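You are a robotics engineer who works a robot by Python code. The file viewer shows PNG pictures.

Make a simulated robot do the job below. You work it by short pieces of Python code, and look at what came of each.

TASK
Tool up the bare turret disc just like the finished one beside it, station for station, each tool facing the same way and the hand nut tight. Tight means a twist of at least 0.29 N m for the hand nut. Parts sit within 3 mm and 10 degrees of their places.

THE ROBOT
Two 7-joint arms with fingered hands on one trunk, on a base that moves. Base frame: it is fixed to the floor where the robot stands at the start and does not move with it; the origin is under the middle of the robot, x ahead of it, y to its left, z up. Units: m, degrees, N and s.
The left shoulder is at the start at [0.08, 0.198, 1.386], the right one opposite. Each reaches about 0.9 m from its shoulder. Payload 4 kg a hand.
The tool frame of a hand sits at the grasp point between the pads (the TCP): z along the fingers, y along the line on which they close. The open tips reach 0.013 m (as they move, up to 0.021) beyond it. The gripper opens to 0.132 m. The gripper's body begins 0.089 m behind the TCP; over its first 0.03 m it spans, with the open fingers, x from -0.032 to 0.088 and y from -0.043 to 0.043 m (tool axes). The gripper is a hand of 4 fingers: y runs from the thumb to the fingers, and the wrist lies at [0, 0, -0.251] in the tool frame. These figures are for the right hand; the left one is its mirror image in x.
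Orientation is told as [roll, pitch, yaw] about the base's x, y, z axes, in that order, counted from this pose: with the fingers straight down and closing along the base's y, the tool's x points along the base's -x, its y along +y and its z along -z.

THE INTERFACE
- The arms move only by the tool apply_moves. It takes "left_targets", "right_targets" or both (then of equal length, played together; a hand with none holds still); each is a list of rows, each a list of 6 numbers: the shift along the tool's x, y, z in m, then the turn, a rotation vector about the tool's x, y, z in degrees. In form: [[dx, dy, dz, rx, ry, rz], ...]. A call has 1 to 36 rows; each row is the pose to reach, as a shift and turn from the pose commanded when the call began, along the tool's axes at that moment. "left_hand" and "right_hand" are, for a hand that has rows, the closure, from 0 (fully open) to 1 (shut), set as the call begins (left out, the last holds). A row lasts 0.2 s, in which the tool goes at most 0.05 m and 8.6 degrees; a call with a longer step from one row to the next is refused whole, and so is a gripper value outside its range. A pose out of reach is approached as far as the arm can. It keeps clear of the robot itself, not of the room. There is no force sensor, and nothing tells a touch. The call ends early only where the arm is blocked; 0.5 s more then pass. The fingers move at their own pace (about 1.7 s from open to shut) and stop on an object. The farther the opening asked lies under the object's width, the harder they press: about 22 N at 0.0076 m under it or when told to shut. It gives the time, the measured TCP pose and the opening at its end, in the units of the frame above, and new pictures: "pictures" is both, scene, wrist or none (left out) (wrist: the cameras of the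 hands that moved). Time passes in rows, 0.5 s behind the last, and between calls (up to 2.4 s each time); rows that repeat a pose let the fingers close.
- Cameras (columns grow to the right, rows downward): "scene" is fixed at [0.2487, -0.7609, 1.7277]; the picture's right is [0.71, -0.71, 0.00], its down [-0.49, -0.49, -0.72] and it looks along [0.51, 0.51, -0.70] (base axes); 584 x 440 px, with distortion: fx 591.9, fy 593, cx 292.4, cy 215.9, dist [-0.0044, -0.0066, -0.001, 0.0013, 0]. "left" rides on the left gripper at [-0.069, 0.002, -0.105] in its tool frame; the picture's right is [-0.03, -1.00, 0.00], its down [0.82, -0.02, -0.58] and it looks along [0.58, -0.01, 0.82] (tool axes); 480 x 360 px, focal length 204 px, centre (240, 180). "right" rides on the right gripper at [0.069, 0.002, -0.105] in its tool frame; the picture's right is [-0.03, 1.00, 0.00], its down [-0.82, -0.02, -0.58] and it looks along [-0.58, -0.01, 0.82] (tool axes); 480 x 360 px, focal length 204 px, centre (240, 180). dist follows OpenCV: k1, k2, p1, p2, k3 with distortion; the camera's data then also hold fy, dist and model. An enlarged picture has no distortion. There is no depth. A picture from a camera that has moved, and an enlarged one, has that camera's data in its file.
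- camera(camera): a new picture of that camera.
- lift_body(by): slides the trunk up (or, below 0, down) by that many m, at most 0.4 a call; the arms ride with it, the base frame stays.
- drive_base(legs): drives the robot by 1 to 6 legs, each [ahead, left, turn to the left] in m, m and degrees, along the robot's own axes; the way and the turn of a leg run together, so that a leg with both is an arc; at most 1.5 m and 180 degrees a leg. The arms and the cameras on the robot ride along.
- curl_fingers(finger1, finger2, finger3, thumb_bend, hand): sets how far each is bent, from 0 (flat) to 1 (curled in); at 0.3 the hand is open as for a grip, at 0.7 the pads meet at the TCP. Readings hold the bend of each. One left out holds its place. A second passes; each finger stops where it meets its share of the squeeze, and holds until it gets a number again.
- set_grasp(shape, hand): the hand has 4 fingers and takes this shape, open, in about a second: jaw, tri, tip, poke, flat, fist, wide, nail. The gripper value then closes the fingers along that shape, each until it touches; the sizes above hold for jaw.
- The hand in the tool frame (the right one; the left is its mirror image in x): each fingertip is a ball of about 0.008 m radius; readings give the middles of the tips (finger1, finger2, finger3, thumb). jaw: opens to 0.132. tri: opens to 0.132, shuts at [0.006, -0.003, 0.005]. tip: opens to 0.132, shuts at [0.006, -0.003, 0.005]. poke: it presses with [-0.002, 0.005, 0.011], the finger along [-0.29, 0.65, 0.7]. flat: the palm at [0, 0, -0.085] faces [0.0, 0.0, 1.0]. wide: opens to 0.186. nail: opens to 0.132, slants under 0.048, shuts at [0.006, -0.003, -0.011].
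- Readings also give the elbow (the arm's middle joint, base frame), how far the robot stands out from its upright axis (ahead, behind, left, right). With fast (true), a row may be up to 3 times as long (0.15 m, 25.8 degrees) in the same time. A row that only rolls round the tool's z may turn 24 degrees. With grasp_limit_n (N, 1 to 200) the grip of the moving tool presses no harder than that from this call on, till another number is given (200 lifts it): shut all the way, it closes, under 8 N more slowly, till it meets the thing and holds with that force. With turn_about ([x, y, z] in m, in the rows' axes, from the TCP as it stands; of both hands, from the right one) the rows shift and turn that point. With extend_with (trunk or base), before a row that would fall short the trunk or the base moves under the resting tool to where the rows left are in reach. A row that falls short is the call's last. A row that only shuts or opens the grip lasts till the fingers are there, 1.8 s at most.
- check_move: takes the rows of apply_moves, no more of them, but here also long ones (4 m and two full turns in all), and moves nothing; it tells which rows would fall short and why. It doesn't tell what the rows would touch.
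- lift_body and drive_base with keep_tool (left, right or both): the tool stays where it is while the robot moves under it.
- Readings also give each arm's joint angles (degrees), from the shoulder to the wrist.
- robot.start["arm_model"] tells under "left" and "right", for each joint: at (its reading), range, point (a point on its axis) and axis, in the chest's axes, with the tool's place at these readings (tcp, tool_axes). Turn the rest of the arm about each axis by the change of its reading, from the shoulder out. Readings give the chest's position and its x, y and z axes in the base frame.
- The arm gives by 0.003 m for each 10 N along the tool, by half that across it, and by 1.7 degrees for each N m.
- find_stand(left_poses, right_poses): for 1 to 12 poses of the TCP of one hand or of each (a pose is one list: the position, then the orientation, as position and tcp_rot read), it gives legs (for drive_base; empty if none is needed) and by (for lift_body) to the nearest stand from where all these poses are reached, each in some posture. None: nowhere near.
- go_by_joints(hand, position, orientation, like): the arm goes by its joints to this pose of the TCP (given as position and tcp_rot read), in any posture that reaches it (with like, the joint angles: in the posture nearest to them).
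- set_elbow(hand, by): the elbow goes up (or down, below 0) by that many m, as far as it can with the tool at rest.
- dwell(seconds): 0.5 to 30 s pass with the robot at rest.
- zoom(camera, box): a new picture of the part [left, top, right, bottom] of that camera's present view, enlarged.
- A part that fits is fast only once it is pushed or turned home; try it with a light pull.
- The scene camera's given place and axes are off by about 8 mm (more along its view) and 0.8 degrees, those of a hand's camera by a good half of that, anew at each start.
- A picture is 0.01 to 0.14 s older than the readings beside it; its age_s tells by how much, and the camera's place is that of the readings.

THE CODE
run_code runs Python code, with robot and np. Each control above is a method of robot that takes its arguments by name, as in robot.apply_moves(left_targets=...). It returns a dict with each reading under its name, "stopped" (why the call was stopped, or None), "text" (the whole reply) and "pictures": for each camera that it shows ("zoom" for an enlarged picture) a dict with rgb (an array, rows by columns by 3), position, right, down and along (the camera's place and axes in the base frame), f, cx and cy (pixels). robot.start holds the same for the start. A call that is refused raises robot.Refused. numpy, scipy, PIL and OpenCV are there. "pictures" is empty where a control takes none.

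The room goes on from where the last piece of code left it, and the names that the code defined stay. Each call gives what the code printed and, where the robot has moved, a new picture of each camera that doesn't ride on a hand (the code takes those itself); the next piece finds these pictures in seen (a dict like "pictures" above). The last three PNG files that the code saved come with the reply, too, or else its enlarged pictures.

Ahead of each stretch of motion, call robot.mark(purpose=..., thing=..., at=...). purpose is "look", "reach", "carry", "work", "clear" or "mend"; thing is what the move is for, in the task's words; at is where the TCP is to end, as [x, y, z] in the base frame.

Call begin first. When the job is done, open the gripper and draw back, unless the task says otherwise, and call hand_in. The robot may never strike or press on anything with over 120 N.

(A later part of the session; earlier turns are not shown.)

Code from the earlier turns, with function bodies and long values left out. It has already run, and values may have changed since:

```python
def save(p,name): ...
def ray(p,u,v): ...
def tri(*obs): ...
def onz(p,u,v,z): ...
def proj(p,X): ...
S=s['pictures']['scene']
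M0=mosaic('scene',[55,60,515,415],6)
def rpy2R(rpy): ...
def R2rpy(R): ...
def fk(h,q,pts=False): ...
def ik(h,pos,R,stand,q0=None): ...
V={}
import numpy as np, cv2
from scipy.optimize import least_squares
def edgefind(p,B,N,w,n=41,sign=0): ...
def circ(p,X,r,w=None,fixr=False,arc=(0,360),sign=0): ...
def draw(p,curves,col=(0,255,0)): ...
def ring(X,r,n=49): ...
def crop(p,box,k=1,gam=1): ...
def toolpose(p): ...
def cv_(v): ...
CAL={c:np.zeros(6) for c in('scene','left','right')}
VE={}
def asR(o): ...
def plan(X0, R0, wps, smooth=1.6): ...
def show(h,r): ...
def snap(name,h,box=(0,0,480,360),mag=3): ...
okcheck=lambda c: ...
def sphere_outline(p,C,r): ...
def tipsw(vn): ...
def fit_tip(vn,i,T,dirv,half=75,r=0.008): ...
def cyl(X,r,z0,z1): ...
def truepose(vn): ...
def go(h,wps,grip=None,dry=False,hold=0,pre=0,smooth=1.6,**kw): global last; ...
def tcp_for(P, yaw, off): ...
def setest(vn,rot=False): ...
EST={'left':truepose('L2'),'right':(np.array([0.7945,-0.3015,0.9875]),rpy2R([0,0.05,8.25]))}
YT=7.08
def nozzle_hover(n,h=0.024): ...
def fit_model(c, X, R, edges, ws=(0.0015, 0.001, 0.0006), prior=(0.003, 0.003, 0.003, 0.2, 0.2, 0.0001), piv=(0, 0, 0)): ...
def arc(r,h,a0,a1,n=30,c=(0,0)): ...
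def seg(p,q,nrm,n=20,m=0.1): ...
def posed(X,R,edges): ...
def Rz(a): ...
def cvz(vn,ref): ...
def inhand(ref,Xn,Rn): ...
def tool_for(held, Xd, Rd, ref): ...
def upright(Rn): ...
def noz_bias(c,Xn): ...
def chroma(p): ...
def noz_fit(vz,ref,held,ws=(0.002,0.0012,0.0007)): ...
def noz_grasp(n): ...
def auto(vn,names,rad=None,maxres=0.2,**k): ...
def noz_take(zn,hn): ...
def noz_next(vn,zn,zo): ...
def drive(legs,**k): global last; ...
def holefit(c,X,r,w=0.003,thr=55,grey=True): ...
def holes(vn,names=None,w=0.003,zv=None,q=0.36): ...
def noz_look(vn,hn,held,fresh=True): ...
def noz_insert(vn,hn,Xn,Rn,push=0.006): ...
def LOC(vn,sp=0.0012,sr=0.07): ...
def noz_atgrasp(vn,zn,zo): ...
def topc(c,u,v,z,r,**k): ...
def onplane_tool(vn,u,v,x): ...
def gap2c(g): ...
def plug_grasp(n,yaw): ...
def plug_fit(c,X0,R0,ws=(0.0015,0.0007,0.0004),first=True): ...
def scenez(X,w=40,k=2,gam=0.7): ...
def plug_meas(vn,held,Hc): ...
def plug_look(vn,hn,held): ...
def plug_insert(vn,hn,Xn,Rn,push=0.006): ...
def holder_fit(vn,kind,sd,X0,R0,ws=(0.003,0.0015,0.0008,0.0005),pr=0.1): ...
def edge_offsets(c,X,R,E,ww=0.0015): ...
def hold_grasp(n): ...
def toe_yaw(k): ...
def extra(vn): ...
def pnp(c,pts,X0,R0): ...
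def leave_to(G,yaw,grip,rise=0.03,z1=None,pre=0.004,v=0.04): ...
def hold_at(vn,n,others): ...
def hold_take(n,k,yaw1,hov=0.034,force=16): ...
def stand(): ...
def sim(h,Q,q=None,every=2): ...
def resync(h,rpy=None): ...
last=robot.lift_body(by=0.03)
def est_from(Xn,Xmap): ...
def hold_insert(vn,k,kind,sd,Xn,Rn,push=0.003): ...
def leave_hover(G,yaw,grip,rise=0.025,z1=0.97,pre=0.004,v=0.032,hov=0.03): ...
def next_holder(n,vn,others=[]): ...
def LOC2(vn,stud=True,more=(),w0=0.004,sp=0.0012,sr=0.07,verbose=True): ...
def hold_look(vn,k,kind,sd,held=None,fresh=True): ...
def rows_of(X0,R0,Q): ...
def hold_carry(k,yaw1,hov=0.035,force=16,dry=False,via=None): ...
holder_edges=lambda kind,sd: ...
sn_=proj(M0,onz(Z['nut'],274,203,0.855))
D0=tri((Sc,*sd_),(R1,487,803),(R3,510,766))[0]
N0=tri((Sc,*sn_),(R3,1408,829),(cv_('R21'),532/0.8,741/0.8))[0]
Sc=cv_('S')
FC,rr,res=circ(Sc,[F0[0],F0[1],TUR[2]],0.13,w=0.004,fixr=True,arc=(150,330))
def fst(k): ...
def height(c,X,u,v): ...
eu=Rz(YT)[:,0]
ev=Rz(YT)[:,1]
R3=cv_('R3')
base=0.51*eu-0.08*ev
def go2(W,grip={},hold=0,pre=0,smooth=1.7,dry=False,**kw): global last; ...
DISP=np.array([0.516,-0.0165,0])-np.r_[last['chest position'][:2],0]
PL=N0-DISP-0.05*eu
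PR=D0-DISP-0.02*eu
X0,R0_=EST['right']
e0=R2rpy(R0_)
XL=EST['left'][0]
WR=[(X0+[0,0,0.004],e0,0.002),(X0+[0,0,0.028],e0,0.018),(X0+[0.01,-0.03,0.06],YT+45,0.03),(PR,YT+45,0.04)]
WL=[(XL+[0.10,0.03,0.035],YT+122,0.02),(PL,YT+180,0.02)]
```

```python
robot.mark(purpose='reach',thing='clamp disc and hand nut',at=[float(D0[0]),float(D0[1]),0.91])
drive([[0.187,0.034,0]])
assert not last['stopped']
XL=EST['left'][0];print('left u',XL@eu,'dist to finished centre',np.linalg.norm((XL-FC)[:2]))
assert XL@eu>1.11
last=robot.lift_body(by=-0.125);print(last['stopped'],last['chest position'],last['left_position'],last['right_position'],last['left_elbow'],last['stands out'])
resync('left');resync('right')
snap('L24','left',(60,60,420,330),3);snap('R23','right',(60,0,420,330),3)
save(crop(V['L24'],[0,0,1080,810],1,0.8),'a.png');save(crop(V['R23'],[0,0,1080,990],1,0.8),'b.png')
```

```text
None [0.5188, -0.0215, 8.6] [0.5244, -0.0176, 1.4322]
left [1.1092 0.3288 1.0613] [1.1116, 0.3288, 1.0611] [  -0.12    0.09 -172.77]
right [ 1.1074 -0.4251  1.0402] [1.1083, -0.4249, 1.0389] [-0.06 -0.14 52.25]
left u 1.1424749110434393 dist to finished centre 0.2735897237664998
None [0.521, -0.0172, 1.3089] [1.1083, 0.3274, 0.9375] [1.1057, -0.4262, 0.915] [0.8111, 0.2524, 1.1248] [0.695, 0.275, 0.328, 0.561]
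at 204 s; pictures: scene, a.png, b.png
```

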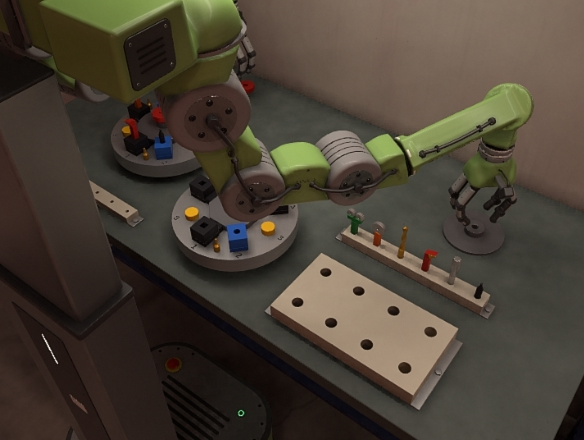

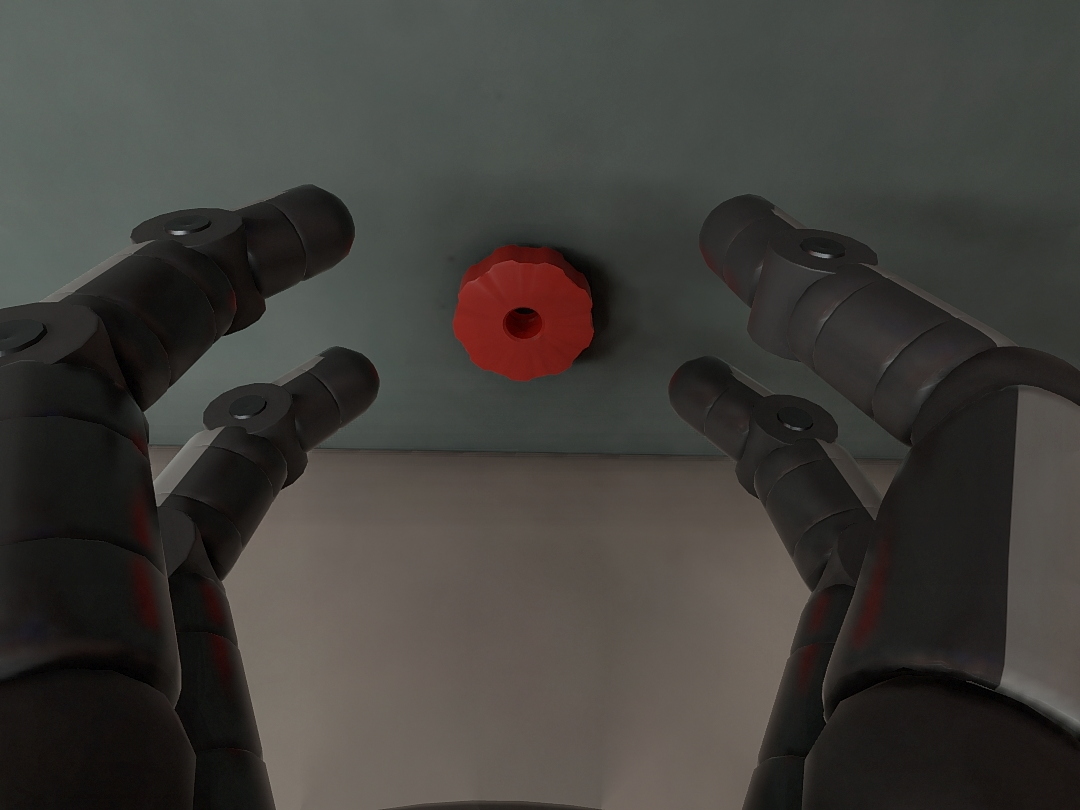

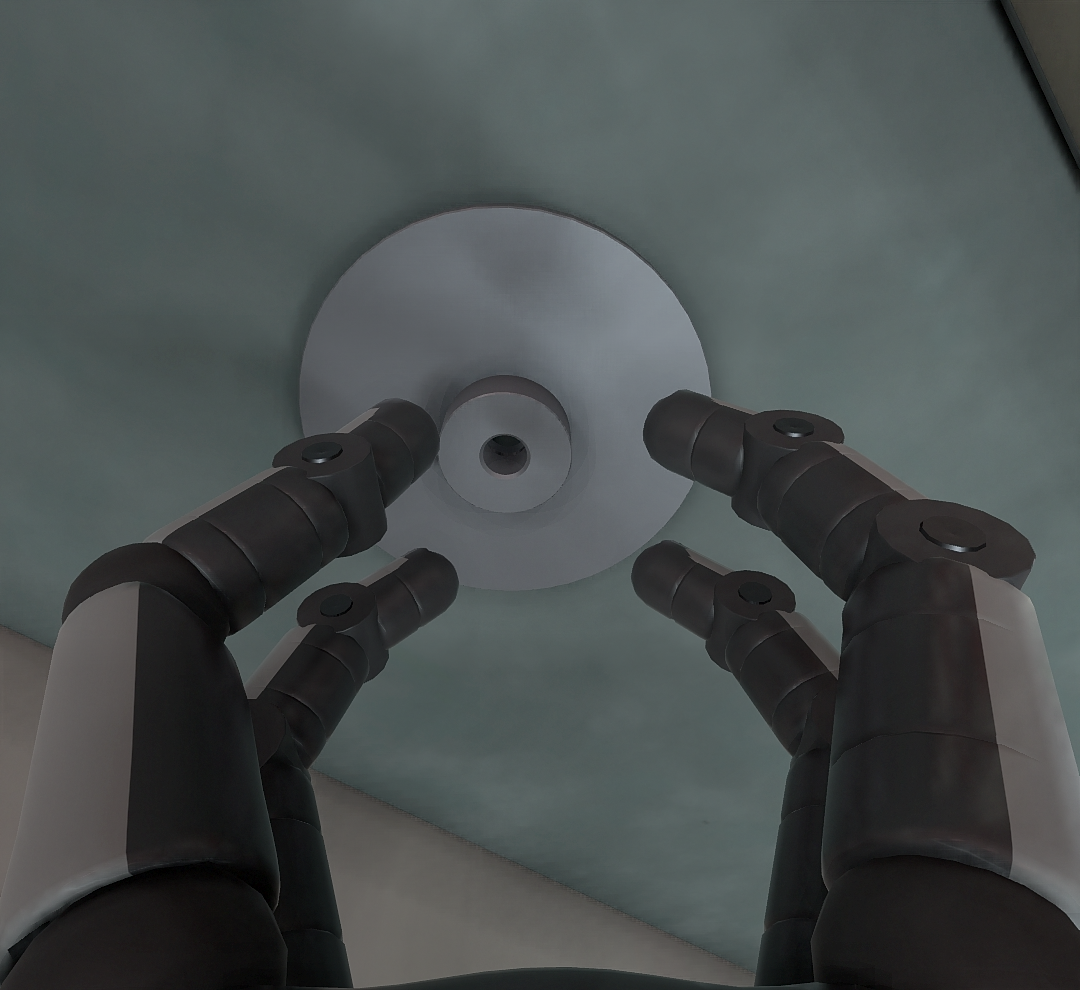

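```python
snap('L24z','left',(200,132,280,196),6)
c=cv_('L24z');VE['L24']=np.zeros(6);VE['R23']=np.zeros(6)
Xh,rh,res=circ(c,N0,0.007,w=0.002);print('nut hole',Xh,rh,res)
print(tri((c,*proj(c,Xh)),(Sc,*sn_),(cv_('L23'),761.5,643)))
a=np.radians(np.arange(0,360,2));N=np.stack([np.cos(a),np.sin(a),0*a],1)
Xo=Xh.copy()
for it in range(2):
    t,g=edgefind(c,Xo+0.0245*N,N,0.002);r=0.0245+t
    A_=np.stack([np.ones_like(a),np.cos(a),np.sin(a),np.cos(12*a),np.sin(12*a),np.cos(24*a),np.sin(24*a)],1)
    o=least_squares(lambda x:(A_@x-r)*1e3,np.r_[0.0245,np.zeros(6)],loss='cauchy',f_scale=0.1);Xo=Xo+[o.x[1],o.x[2],0]
print(Xo,o.x*1e3,'lobe phase',np.degrees(np.arctan2(o.x[4],o.x[3]))/12,np.median(np.abs(o.fun)))
NUTFIT=o.x
save(draw(crop(c,[0,0,480,384],2.4,0.6),[Xo+(A_@o.x)[:,None]*N,ring(Xh,rh)]),'a.png')
c=cv_('R23')
Xb,rb,res=circ(c,D0,0.02,w=0.003);print('boss',Xb,rb,res)
print('hole',circ(c,Xb,0.0075,w=0.001))
for dz in(0.012,0.013,0.014): print('plate',dz,circ(c,Xb-[0,0,dz],0.064,w=0.002,arc=(0,360)))
sb=circ(Sc,D0,0.02,w=0.002)[0];print(tri((c,*proj(c,Xb)),(Sc,*proj(Sc,sb))))
```

```text
nut hole [1.1559 0.3323 0.8582] 0.007197174364425616 9.301022149629484e-05
(array([1.1552, 0.3322, 0.8593]), [0.0, 0.0007, 0.0007])
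[1.156  0.3324 0.8582] [24.3556 -0.0328 -0.0768 -0.0385  0.0547  0.0066 -0.0283] lobe phase 10.425354081926713 0.4450306392782214
boss [ 1.1218 -0.4231  0.8603] 0.01987307413533419 6.697219930044123e-05
hole (array([ 1.1223, -0.4226,  0.8603]), np.float64(0.007395076064917326), np.float64(8.836866673990929e-05))
plate 0.012 (array([ 1.1213, -0.4236,  0.8483]), np.float64(0.0630239153042026), np.float64(7.174143977882363e-05))
plate 0.013 (array([ 1.1217, -0.4232,  0.8473]), np.float64(0.06338465338255238), np.float64(6.615708222365713e-05))
plate 0.014 (array([ 1.122 , -0.4229,  0.8463]), np.float64(0.06374880555717403), np.float64(7.166910585833727e-05))
(array([ 1.1215, -0.4234,  0.8611]), [0.0001, 0.0001])
at 204 s; pictures: a.png
```

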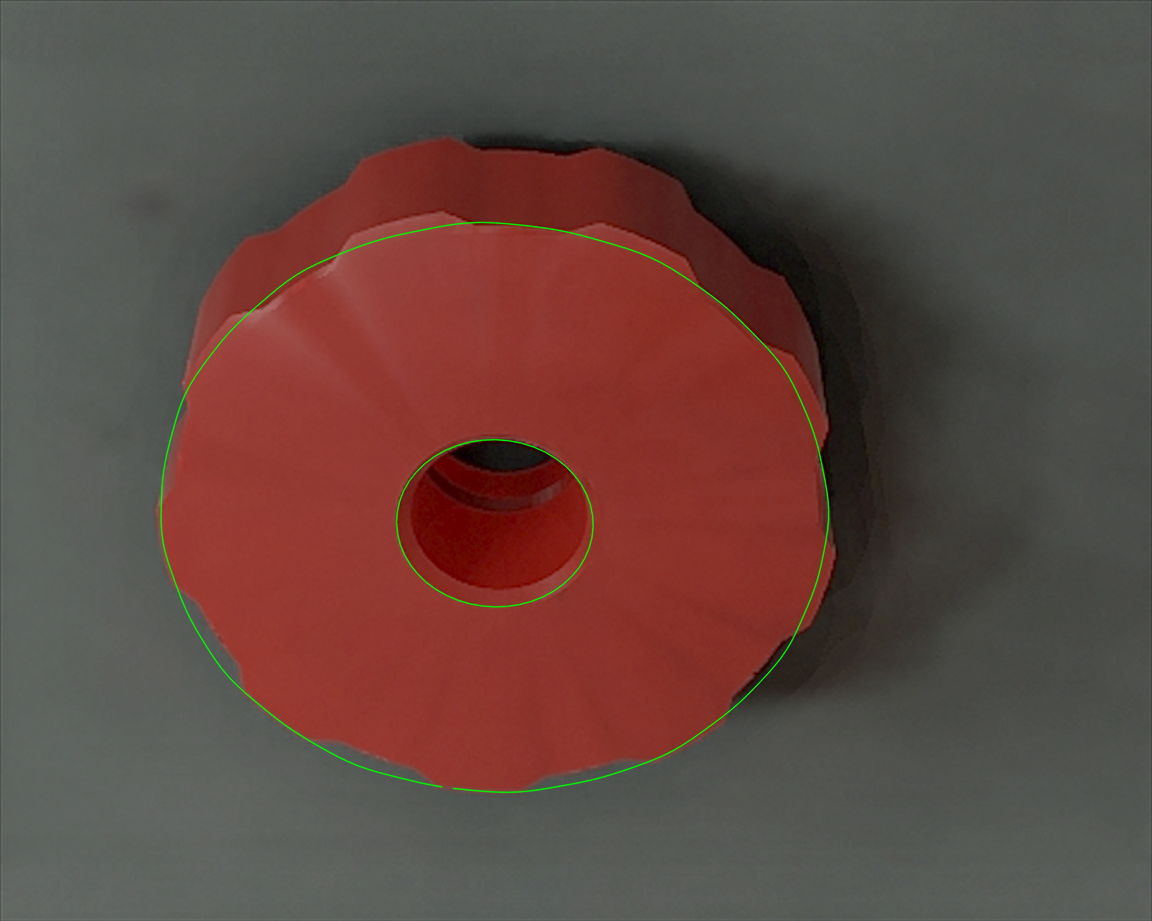

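```python
NP=np.array([1.156,0.3324,0.860]);DP=np.array([1.1218,-0.4231,0.860])
c=cv_('L24z');Xo=NP.copy()
for it in range(3):
    t,g=edgefind(c,Xo+0.0245*N,N,0.0016);r=0.0245+t
    A_=np.stack([np.ones_like(a),np.cos(a),np.sin(a),np.cos(9*a),np.sin(9*a),np.cos(27*a),np.sin(27*a)],1)
    o=least_squares(lambda x:(A_@x-r)*1e3,np.r_[0.0245,np.zeros(6)],loss='cauchy',f_scale=0.1);Xo=Xo+[o.x[1],o.x[2],0]
ph=np.degrees(np.arctan2(o.x[4],o.x[3]))/9;print(Xo,o.x*1e3,'lobe phase',ph,np.median(np.abs(o.fun)))
NP=Xo;NPH=ph
GL=NP+[0,0,-0.007+0.005];GR=DP+[0,0,-0.014+0.0102+0.005]
robot.mark(purpose='reach',thing='clamp disc and hand nut',at=list(GR))
go2({'left':[(GL+[0,0,0.03],YT+180,0.025),(GL+[0,0,0.001],YT+180,0.012)],'right':[(GR+[0,0,0.025],YT+45,0.015),(GR+[0,0,0.001],YT+45,0.01)]})
snap('L25','left',(160,100,320,240),6);snap('R24','right',(90,40,390,280),3);snap('R24z','right',(190,120,290,210),6)
save(crop(V['L25'],[0,0,960,840],1,0.7),'a.png');save(crop(V['R24'],[0,0,900,720],1.2,0.7),'b.png')
print(last['left_elbow'],last['stands out'])
```

```text
[1.1543 0.3324 0.86  ] [24.0828  0.0038 -0.0035  0.5912  0.4751  0.0873 -0.1841] lobe phase 4.309661629792416 0.05888955962760935
t 206.6 left [1.1546 0.335  0.8612] [  -0.16    0.14 -172.81] read [1.1533, 0.3346, 0.8607] gap 0.0657 stopped None
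   tips [[-0.0187, 0.0414, 0.0044], [0.018, 0.0409, 0.005], [0.018, -0.0411, 0.0043], [-0.0188, -0.0411, 0.0049]] q [5.5, 53.1, 4.6, 32.6, 144.6, 109.4, 48.1]
   rows 7 cam-aim mm [0.3 2.6 2.2] read-aim [-1.   2.2  1.7] chest z 1.3089
t 206.6 right [ 1.1217 -0.4225  0.8656] [ 0.01 -0.02 52.17] read [1.122, -0.4223, 0.8661] gap 0.0403 stopped None
   tips [[0.0176, 0.0297, 0.0059], [-0.0188, 0.0279, 0.0052], [-0.018, -0.0281, 0.005], [0.0185, -0.0282, 0.0046]] q [32.5, 24.1, 37.7, 37.0, 137.8, 122.2, -28.5]
   rows 7 cam-aim mm [-0.1  0.6  3.4] read-aim [0.2 0.8 3.9] chest z 1.3089
[0.8546, 0.2573, 1.1463] [0.742, 0.275, 0.327, 0.56]
at 207 s; pictures: scene, a.png, b.png
```

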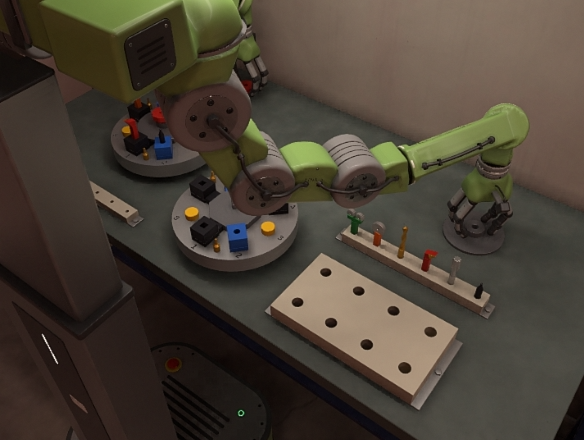

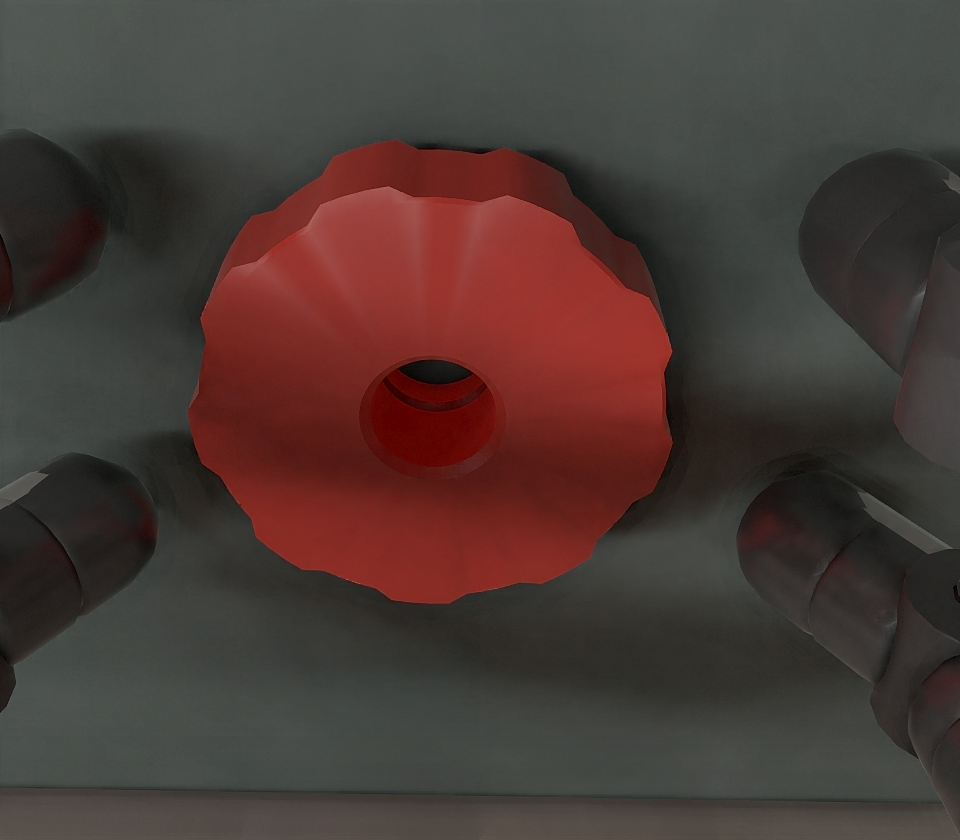

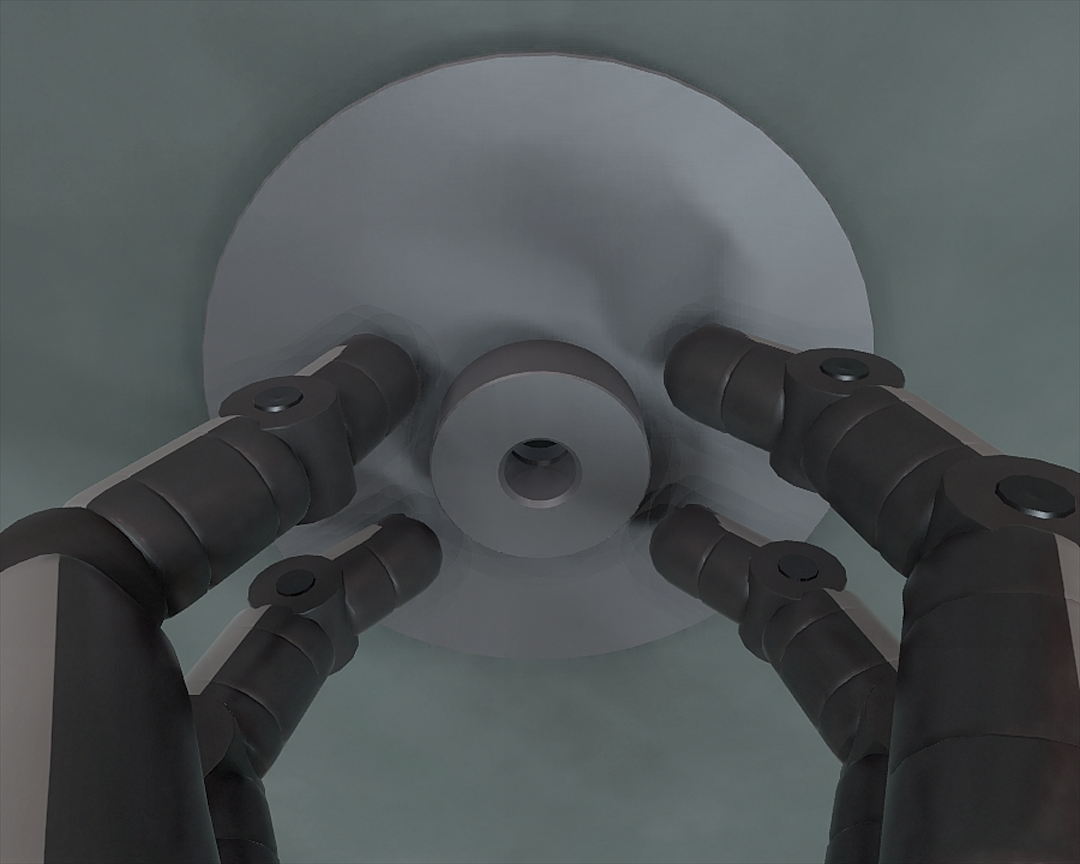

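```python
import inspect
save(V['L25'],'a.png');save(V['R24'],'b.png')
c=robot.camera(camera='scene');save(c['pictures']['scene'],'c.png')
```

```text
at 207 s; pictures: a.png, b.png, c.png
```

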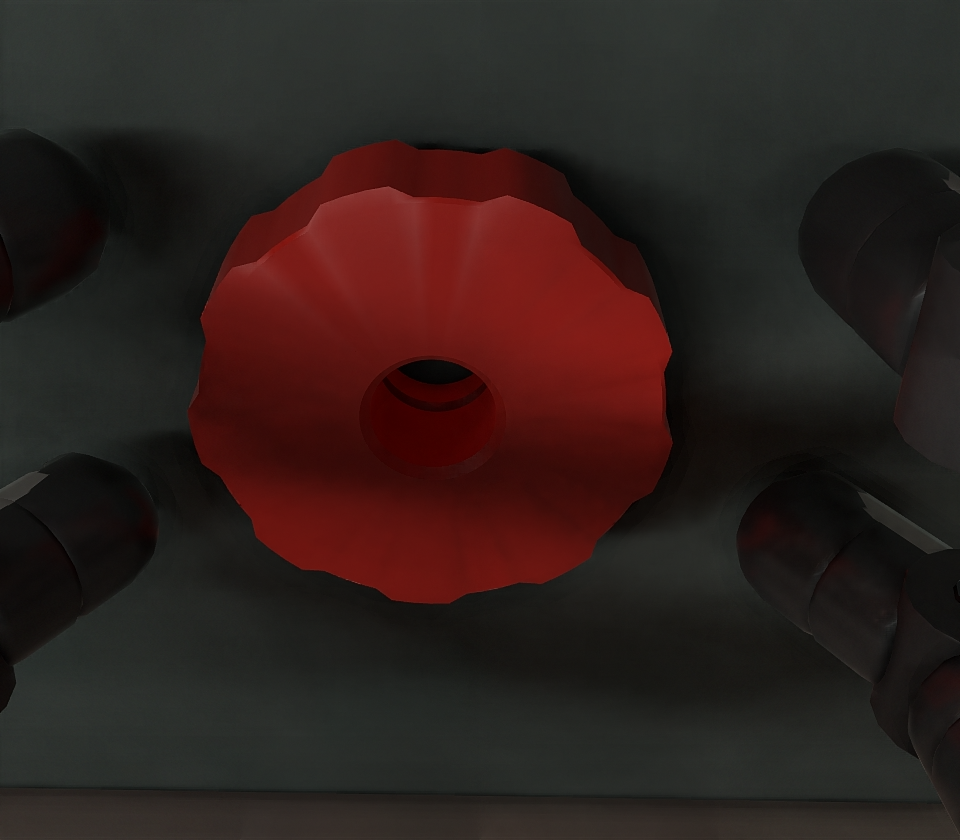

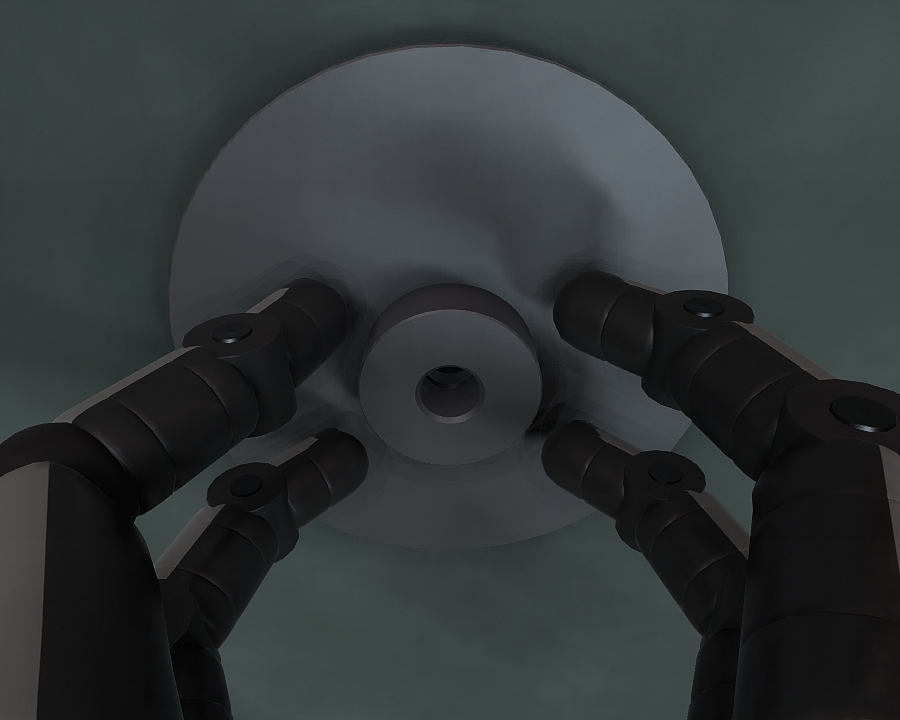

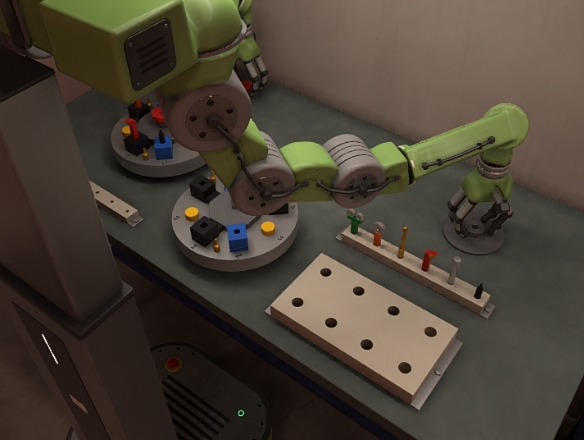

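```python
for vn,P,r in (('L25',NP,0.0072),('R24z',DP,0.0075)):
    c=cv_(vn) if vn=='L25' else cvz('R24z','R24')
    X,R=toolpose(V['L25' if vn=='L25' else 'R24'])
    print(vn,'tool',X,R2rpy(R))
    uv=proj(c,P);print(uv)
    print(circ(c,P,r,w=0.002))
c=cv_('R24');print(circ(c,np.array(DP),0.020,w=0.003));print(circ(c,np.array(DP)-[0,0,0.014],0.064,w=0.004,arc=(0,360)))
print(VE.get('L25'),VE.get('R24'),CAL)
c=cv_('L25');save(draw(c,[ring(NP,0.025),ring(NP,0.0072),ring(NP-[0,0,0.014],0.025)]),'a.png')
c=cv_('R24');save(draw(c,[ring(DP,0.020),ring(DP,0.0075),ring(DP-[0,0,0.014],0.064)]),'b.png')
print(GL,GR,NP,DP)
```

```text
L25 tool [1.1546 0.335  0.8612] [  -0.1588    0.1401 -172.814 ]
[425.4089 408.858 ]
(array([1.1549, 0.3333, 0.86  ]), np.float64(0.006375043347422051), np.float64(1.6136947902926547e-05))
Traceback (most recent call last):
  File "code106", line 2, in <module>
    c=cv_(vn) if vn=='L25' else cvz('R24z','R24')
                                ~~~^^^^^^^^^^^^^^
KeyError: 'R24'
at 207 s; pictures: none, as the robot has not moved
```

```python
print(VE.keys())
cl=V['L25'];cr=V['R24'];crz=V['R24z']
c=cv_('L25');print(np.array(c['position'])-cl['position'], proj(c,NP),proj(cl,NP))
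cr_=cv_('R24');print(proj(cr_,DP),proj(cr,DP))
print(circ(cr_,np.array(DP),0.020,w=0.003));print(circ(cr_,np.array(DP)-[0,0,0.014],0.064,w=0.004,arc=(0,360)))
save(draw(c,[ring(NP,0.025),ring(NP,0.0072),ring(NP-[0,0,0.014],0.025)]),'a.png')
save(draw(cr_,[ring(DP,0.020),ring(DP,0.0075),ring(DP-[0,0,0.014],0.064)]),'b.png')
print(GL,GR,NP,DP,CAL)
print(toolpose(cr))
```

```text
dict_keys(['L1', 'L10', 'L11', 'L11s', 'L12', 'L13', 'L14', 'L15', 'L15s', 'L16', 'L17', 'L18', 'L19', 'L2', 'L20', 'L21', 'L21s', 'L22', 'L3', 'L5', 'L6', 'L7', 'L8', 'L9', 'R0a', 'R0b', 'R1', 'R2', 'R3', 'R4', 'R5', 'R6', 'R6s', 'R7', 'R8', 'R9', 'R9s', 'R10', 'R11', 'R11s', 'R12', 'R13', 'R13s', 'R14', 'R15', 'R15s', 'R16h', 'R16', 'R17', 'R17s', 'R18h', 'R18', 'R19', 'R19s', 'R20', 'R21', 'R21s', 'L24', 'R23'])
[ 0.0032  0.0038 -0.0013] [425.4089 408.858 ] [457.8995 427.3348]
[449.9666 390.3204] [446.6076 383.5855]
(array([ 1.1223, -0.4223,  0.86  ]), np.float64(0.020153465007206713), np.float64(7.120925939397763e-05))
(array([ 1.1225, -0.4222,  0.846 ]), np.float64(0.0644527453515582), np.float64(7.032562123015448e-05))
[1.1543 0.3324 0.858 ] [ 1.1218 -0.4231  0.8612] [1.1543 0.3324 0.86  ] [ 1.1218 -0.4231  0.86  ] {'scene': array([-0.0044, -0.0057, -0.0251, -0.0012,  0.0002,  0.0089]), 'left': array([ 0.0033,  0.0023,  0.0032,  0.0047, -0.0007, -0.001 ]), 'right': array([-0.001 , -0.0018, -0.0036, -0.0038,  0.0016,  0.0109])}
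(array([ 1.1217, -0.4225,  0.8656]), array([[-0.6133, -0.7899,  0.0001],
       [-0.7899,  0.6133,  0.0003],
       [-0.0003,  0.0001, -1.    ]]))
at 207 s; pictures: a.png, b.png
```

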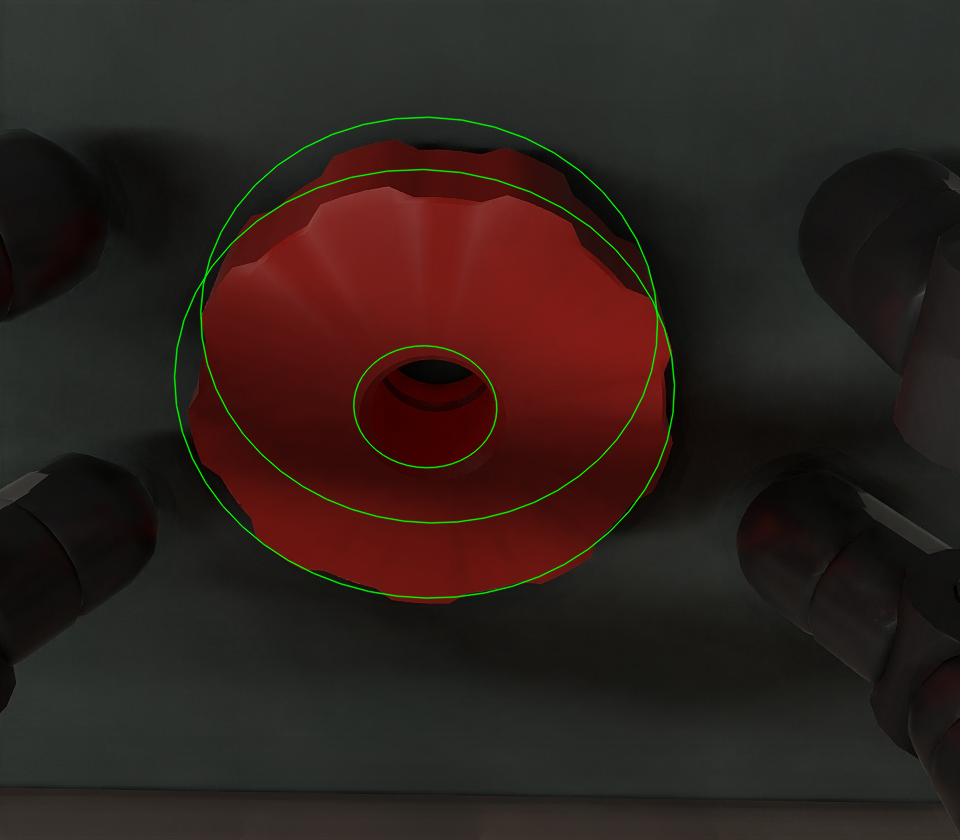

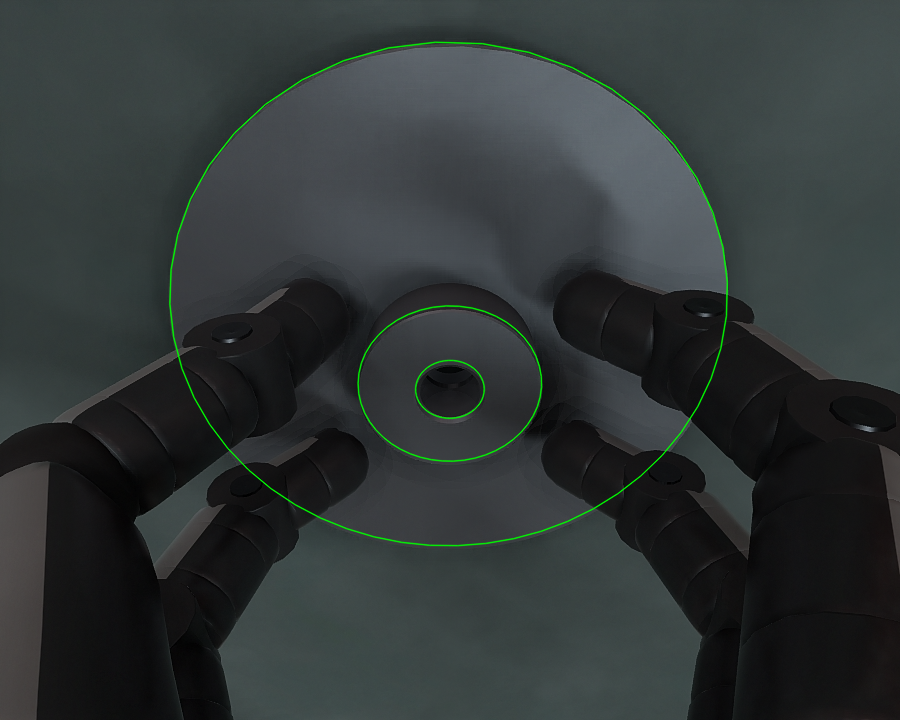

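```python
c=cv_('L25')
px=[(389,187),(319,205),(509,195),(573,223),(650,295),(671,351),(672,441),(594,555),(543,583),(455,602),(393,600),(305,570),(254,535),(201,462),(189,412),(202,318),(231,268)]
P=np.array([onz(c,u,v,0.860) for u,v in px])
r=least_squares(lambda x:np.hypot(P[:,0]-x[0],P[:,1]-x[1])-x[2],[1.154,0.333,0.024]);print(r.x,(r.fun*1e3).round(2))
print(np.degrees(np.arctan2(P[:,1]-r.x[1],P[:,0]-r.x[0])).round(1))
X,R=toolpose(V['L25']);print('nut in tool',(R.T@(np.r_[r.x[:2],0.86]-X)*1e3).round(2))
# bottom corners
for u,v in [(395,140),(338,154),(505,147),(562,173)]:
    o,d=ray(c,u,v)
    # intersect with cylinder
    a=d[:2]@d[:2];b=2*(o[:2]-r.x[:2])@d[:2];cc=(o[:2]-r.x[:2])@(o[:2]-r.x[:2])-r.x[2]**2
    t=(-b-np.sqrt(b*b-4*a*cc))/(2*a);print((o+t*d).round(4))
# tips
T=tipsw('L25');save(draw(c,[sphere_outline(c,t,0.008) for t in T]+[ring(np.r_[r.x[:2],0.86],r.x[2])]),'a.png')
c=cv_('R24');T=tipsw('R24');save(draw(c,[sphere_outline(c,t,0.008) for t in T]),'b.png')
```

```text
[1.1552 0.3333 0.0247] [-0.09  0.01  0.02  0.04  0.2  -0.13 -0.12  0.06  0.04 -0.09  0.06 -0.04  0.06  0.09 -0.1  -0.08  0.08]
[-163.3 -147.9  171.4  156.4  131.9  116.7   91.9   52.7   37.    13.1   -3.1  -27.7  -44.1  -68.7  -82.9 -108.5 -123. ]
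nut in tool [0.34 1.77 1.17]
[1.1315 0.3261 0.8481]
[1.1339 0.3207 0.8477]
[1.1307 0.3369 0.8478]
[1.1324 0.3429 0.848 ]
at 207 s; pictures: a.png, b.png
```

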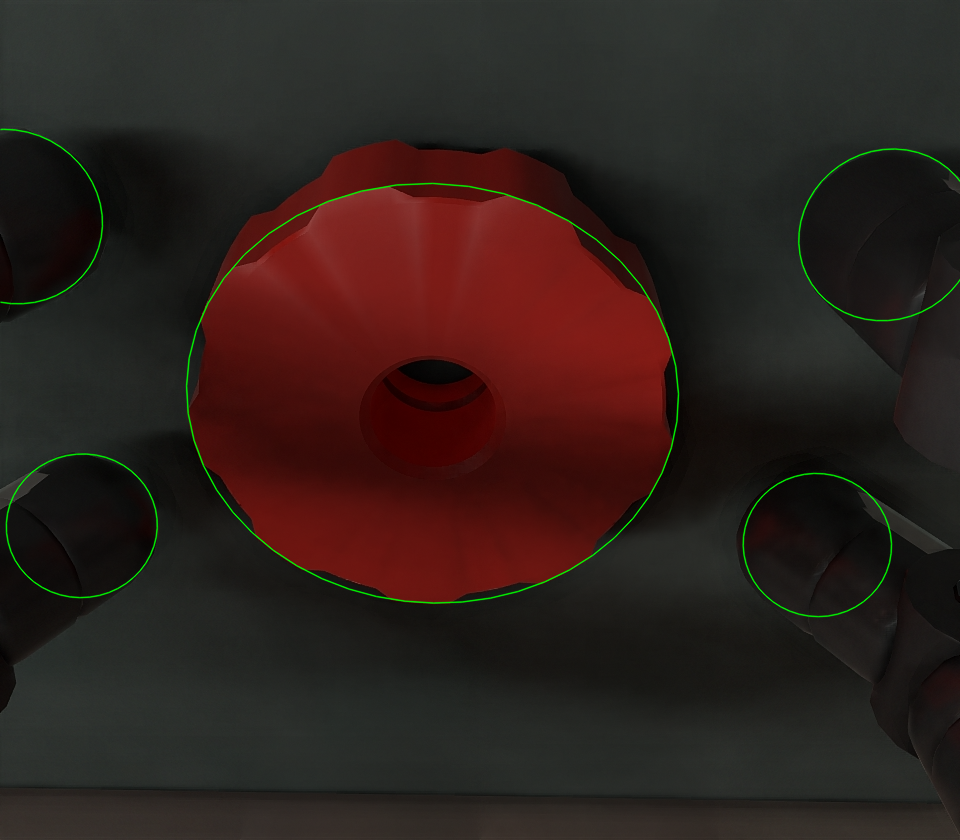

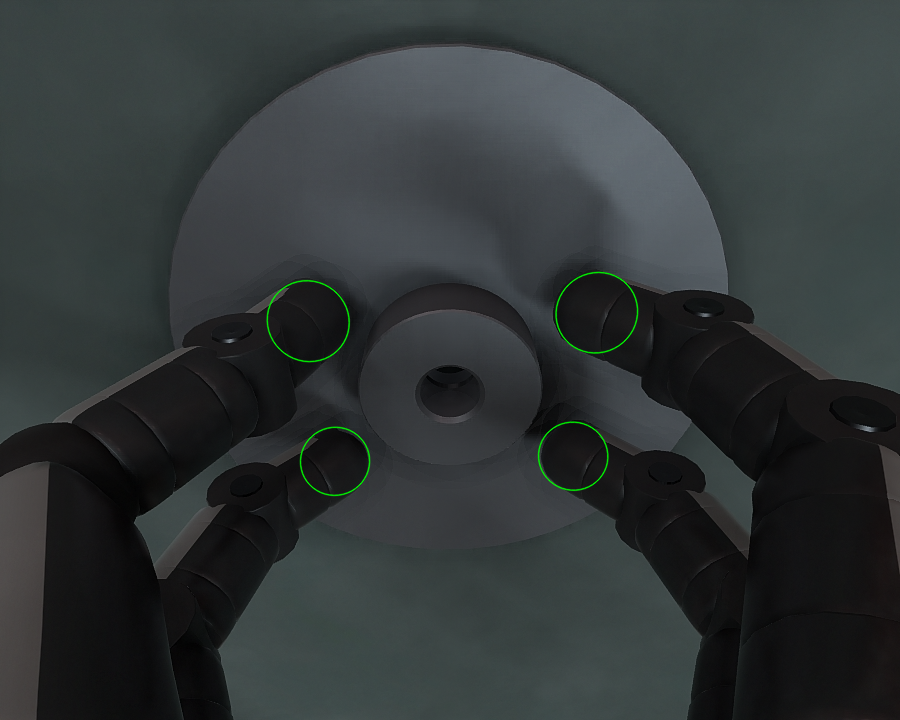

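```python
robot.mark(purpose='reach',thing='clamp disc (right hand) and hand nut (left hand)',at=[1.1223,-0.4223,0.861])
Lg=EST['left'][0]+[0.0006,-0.0019,-0.0040];Rg=EST['right'][0]+[0.0006,0.0002,-0.0040]
go2({'left':[(Lg,187.08,0.003)],'right':[(Rg,52.08,0.003)]},smooth=0.5)
go2({'left':[],'right':[]},grip={'left':1,'right':1},grasp_limit_n=14)
print(last['text'])
snap('L26','left',(160,100,320,240),6);snap('R25','right',(90,20,390,260),3)
save(V['L26'],'a.png');save(V['R25'],'b.png')
```

```text
t 207.4 left [1.1567 0.3321 0.8557] [  -0.11    0.01 -172.71] read [1.1568, 0.3319, 0.857] gap 0.0657 stopped None
   tips [[-0.0187, 0.0414, 0.0044], [0.018, 0.0409, 0.005], [0.018, -0.0411, 0.0043], [-0.0188, -0.0411, 0.0049]] q [5.2, 54.5, 3.1, 31.3, 145.5, 107.6, 49.3]
   rows 2 cam-aim mm [1.8 1.6 0.7] read-aim [1.9 1.4 2. ] chest z 1.3089
t 207.4 right [ 1.122  -0.4223  0.8609] [ 0.24  0.11 52.24] read [1.1233, -0.4234, 0.8615] gap 0.0406 stopped None
   tips [[0.0176, 0.0297, 0.0059], [-0.0188, 0.0279, 0.0052], [-0.018, -0.0281, 0.005], [0.0185, -0.0282, 0.0046]] q [32.5, 24.5, 36.8, 36.9, 138.3, 121.4, -28.0]
   rows 2 cam-aim mm [-0.4  0.6  2.7] read-aim [ 0.9 -0.5  3.3] chest z 1.3089
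t 209.4 left [1.1567 0.3323 0.8556] [  -0.1     0.03 -172.72] read [1.1568, 0.3321, 0.8569] gap 0.0332 stopped None
   tips [[-0.0183, 0.0237, 0.0036], [0.0179, 0.0235, 0.0052], [0.0183, -0.0229, 0.0038], [-0.0188, -0.0224, 0.0045]] q [5.2, 54.4, 3.1, 31.4, 145.5, 107.6, 49.2]
   rows 1 cam-aim mm [1.8 1.8 0.6] read-aim [1.9 1.6 1.9] chest z 1.31
t 209.4 right [ 1.1219 -0.422   0.8604] [ 0.26  0.15 52.25] read [1.1232, -0.4232, 0.861] gap 0.0221 stopped None
   tips [[0.018, 0.0169, 0.005], [-0.0172, 0.0161, 0.004], [-0.0175, -0.0174, 0.0043], [0.0183, -0.0167, 0.0037]] q [32.5, 24.4, 36.8, 36.9, 138.3, 121.4, -27.9]
   rows 1 cam-aim mm [-0.5  0.9  2.2] read-aim [ 0.8 -0.3  2.8] chest z 1.31
time: 209.4
left_position: [1.1568, 0.3321, 0.8569]
left_tcp_rot: [-0.2, 0.2, -172.8]
left_finger_gap: 0.0332
left_shape: tri
left_bend: [0.61, 0.61, 0.61, 0.6]
left_fingertips: [[-0.0183, 0.0237, 0.0036], [0.0179, 0.0235, 0.0052], [0.0183, -0.0229, 0.0038], [-0.0188, -0.0224, 0.0045]]
left_joint angles: [5.2, 54.4, 3.1, 31.4, 145.5, 107.6, 49.2]
left_elbow: [0.8552, 0.2623, 1.1521]
right_position: [1.1232, -0.4232, 0.861]
right_tcp_rot: [0.1, 0.0, 52.1]
right_finger_gap: 0.0221
right_shape: jaw
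right_bend: [0.65, 0.66, 0.65, 0.63]
right_fingertips: [[0.018, 0.0169, 0.005], [-0.0172, 0.0161, 0.004], [-0.0175, -0.0174, 0.0043], [0.0183, -0.0167, 0.0037]]
right_joint angles: [32.5, 24.4, 36.8, 36.9, 138.3, 121.4, -27.9]
right_elbow: [0.8414, -0.298, 1.106]
left joints allow a turn about the tool's z of: [220.0, -120.0]
right joints allow a turn about the tool's z of: [200.0, -150.0]
trunk travel left (down, up): [-0.717, 0.123]
robot x, y, heading: [0.5187, -0.0216, 8.6]
stands out: [0.744, 0.275, 0.317, 0.56]
chest position: [0.5211, -0.0179, 1.31]
chest axes: [[0.9893, 0.1461, -0.0036], [-0.1461, 0.9893, 0.0007], [0.0036, -0.0001, 1.0]]
at 209 s; pictures: scene, a.png, b.png
```

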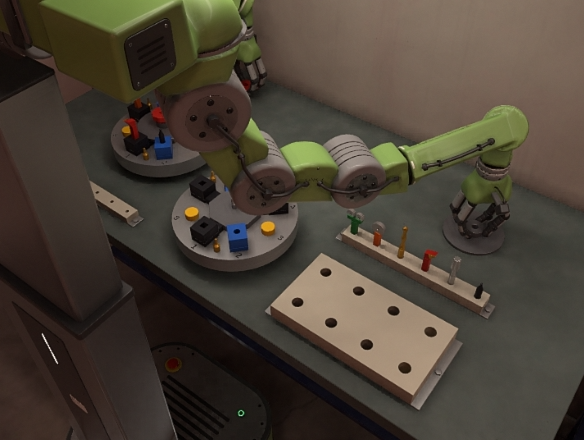

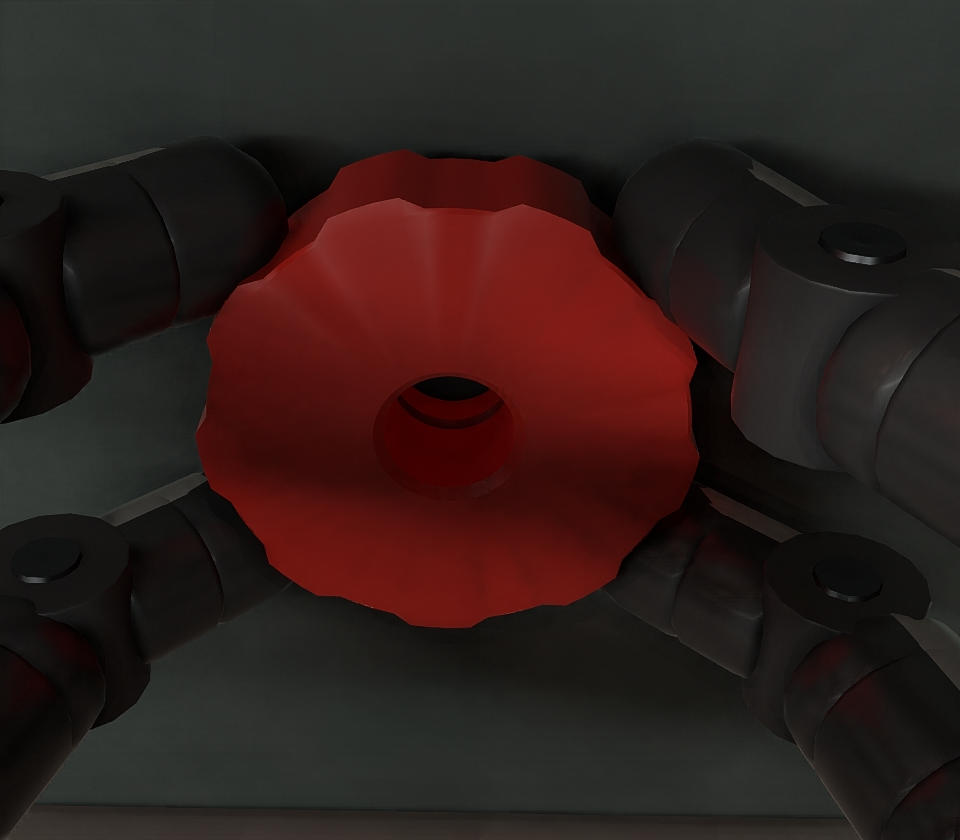

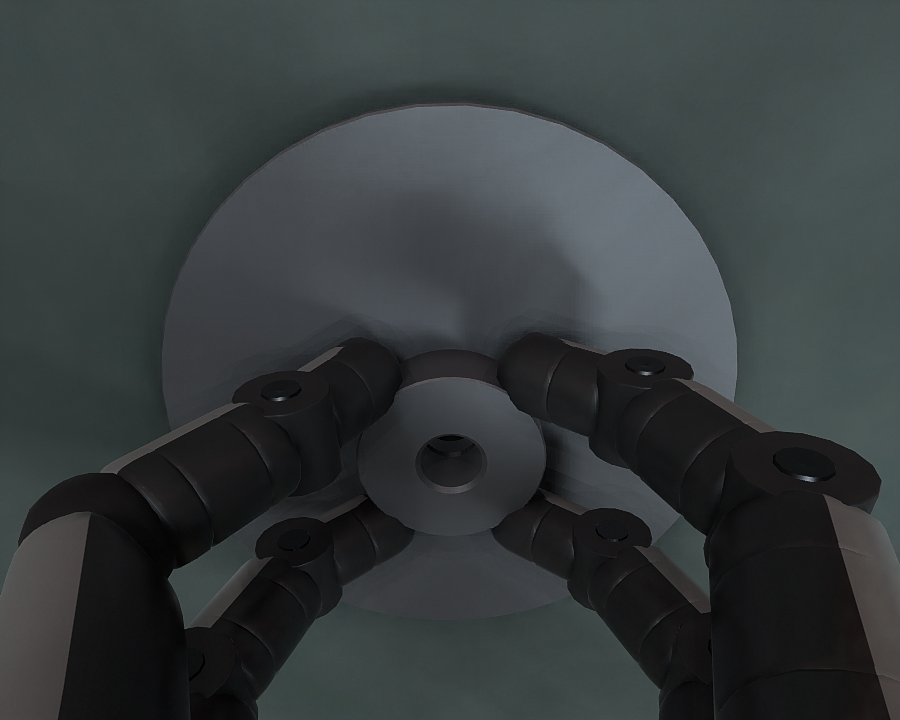

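```python
robot.mark(purpose='carry',thing='clamp disc and hand nut (lift off the bench)',at=[1.1223,-0.4223,1.025])
L0=EST['left'][0].copy();R0p=EST['right'][0].copy()
go2({'left':[(L0+[0,0,0.012],187.08,0.008),(L0+[-0.01,0,0.09],187.08,0.025)],'right':[(R0p+[0,0,0.012],52.08,0.008),(R0p+[0,0,0.05],52.08,0.014)]},grip={'left':1,'right':1},grasp_limit_n=20,smooth=1.2)
snap('L27','left',(160,100,320,240),6);snap('R26','right',(90,20,390,260),3)
save(V['L27'],'a.png');save(V['R26'],'b.png')
```

```text
t 211.1 left [1.1454 0.3291 0.9471] [  -0.15    0.19 -172.72] read [1.145, 0.3285, 0.9472] gap 0.0327 stopped None
   tips [[-0.0174, 0.0229, 0.0037], [0.0179, 0.0235, 0.0052], [0.0183, -0.0229, 0.0038], [-0.0185, -0.0222, 0.0036]] q [5.2, 44.5, 21.8, 39.0, 131.1, 132.7, 34.8]
   rows 6 cam-aim mm [ 0.5 -1.4  2.1] read-aim [ 0.1 -2.   2.2] chest z 1.31
t 211.1 right [ 1.1229 -0.4239  0.9103] [ 0.09 -0.16 52.15] read [1.1226, -0.423, 0.911] gap 0.0212 stopped None
   tips [[0.0184, 0.0168, 0.0042], [-0.0175, 0.0137, 0.0047], [-0.0175, -0.0154, 0.0037], [0.0202, -0.0163, 0.003]] q [32.6, 23.5, 44.5, 36.0, 132.6, 130.7, -33.8]
   rows 6 cam-aim mm [ 0.5 -1.   2.1] read-aim [ 0.2 -0.1  2.8] chest z 1.31
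at 211 s; pictures: scene, a.png, b.png
```

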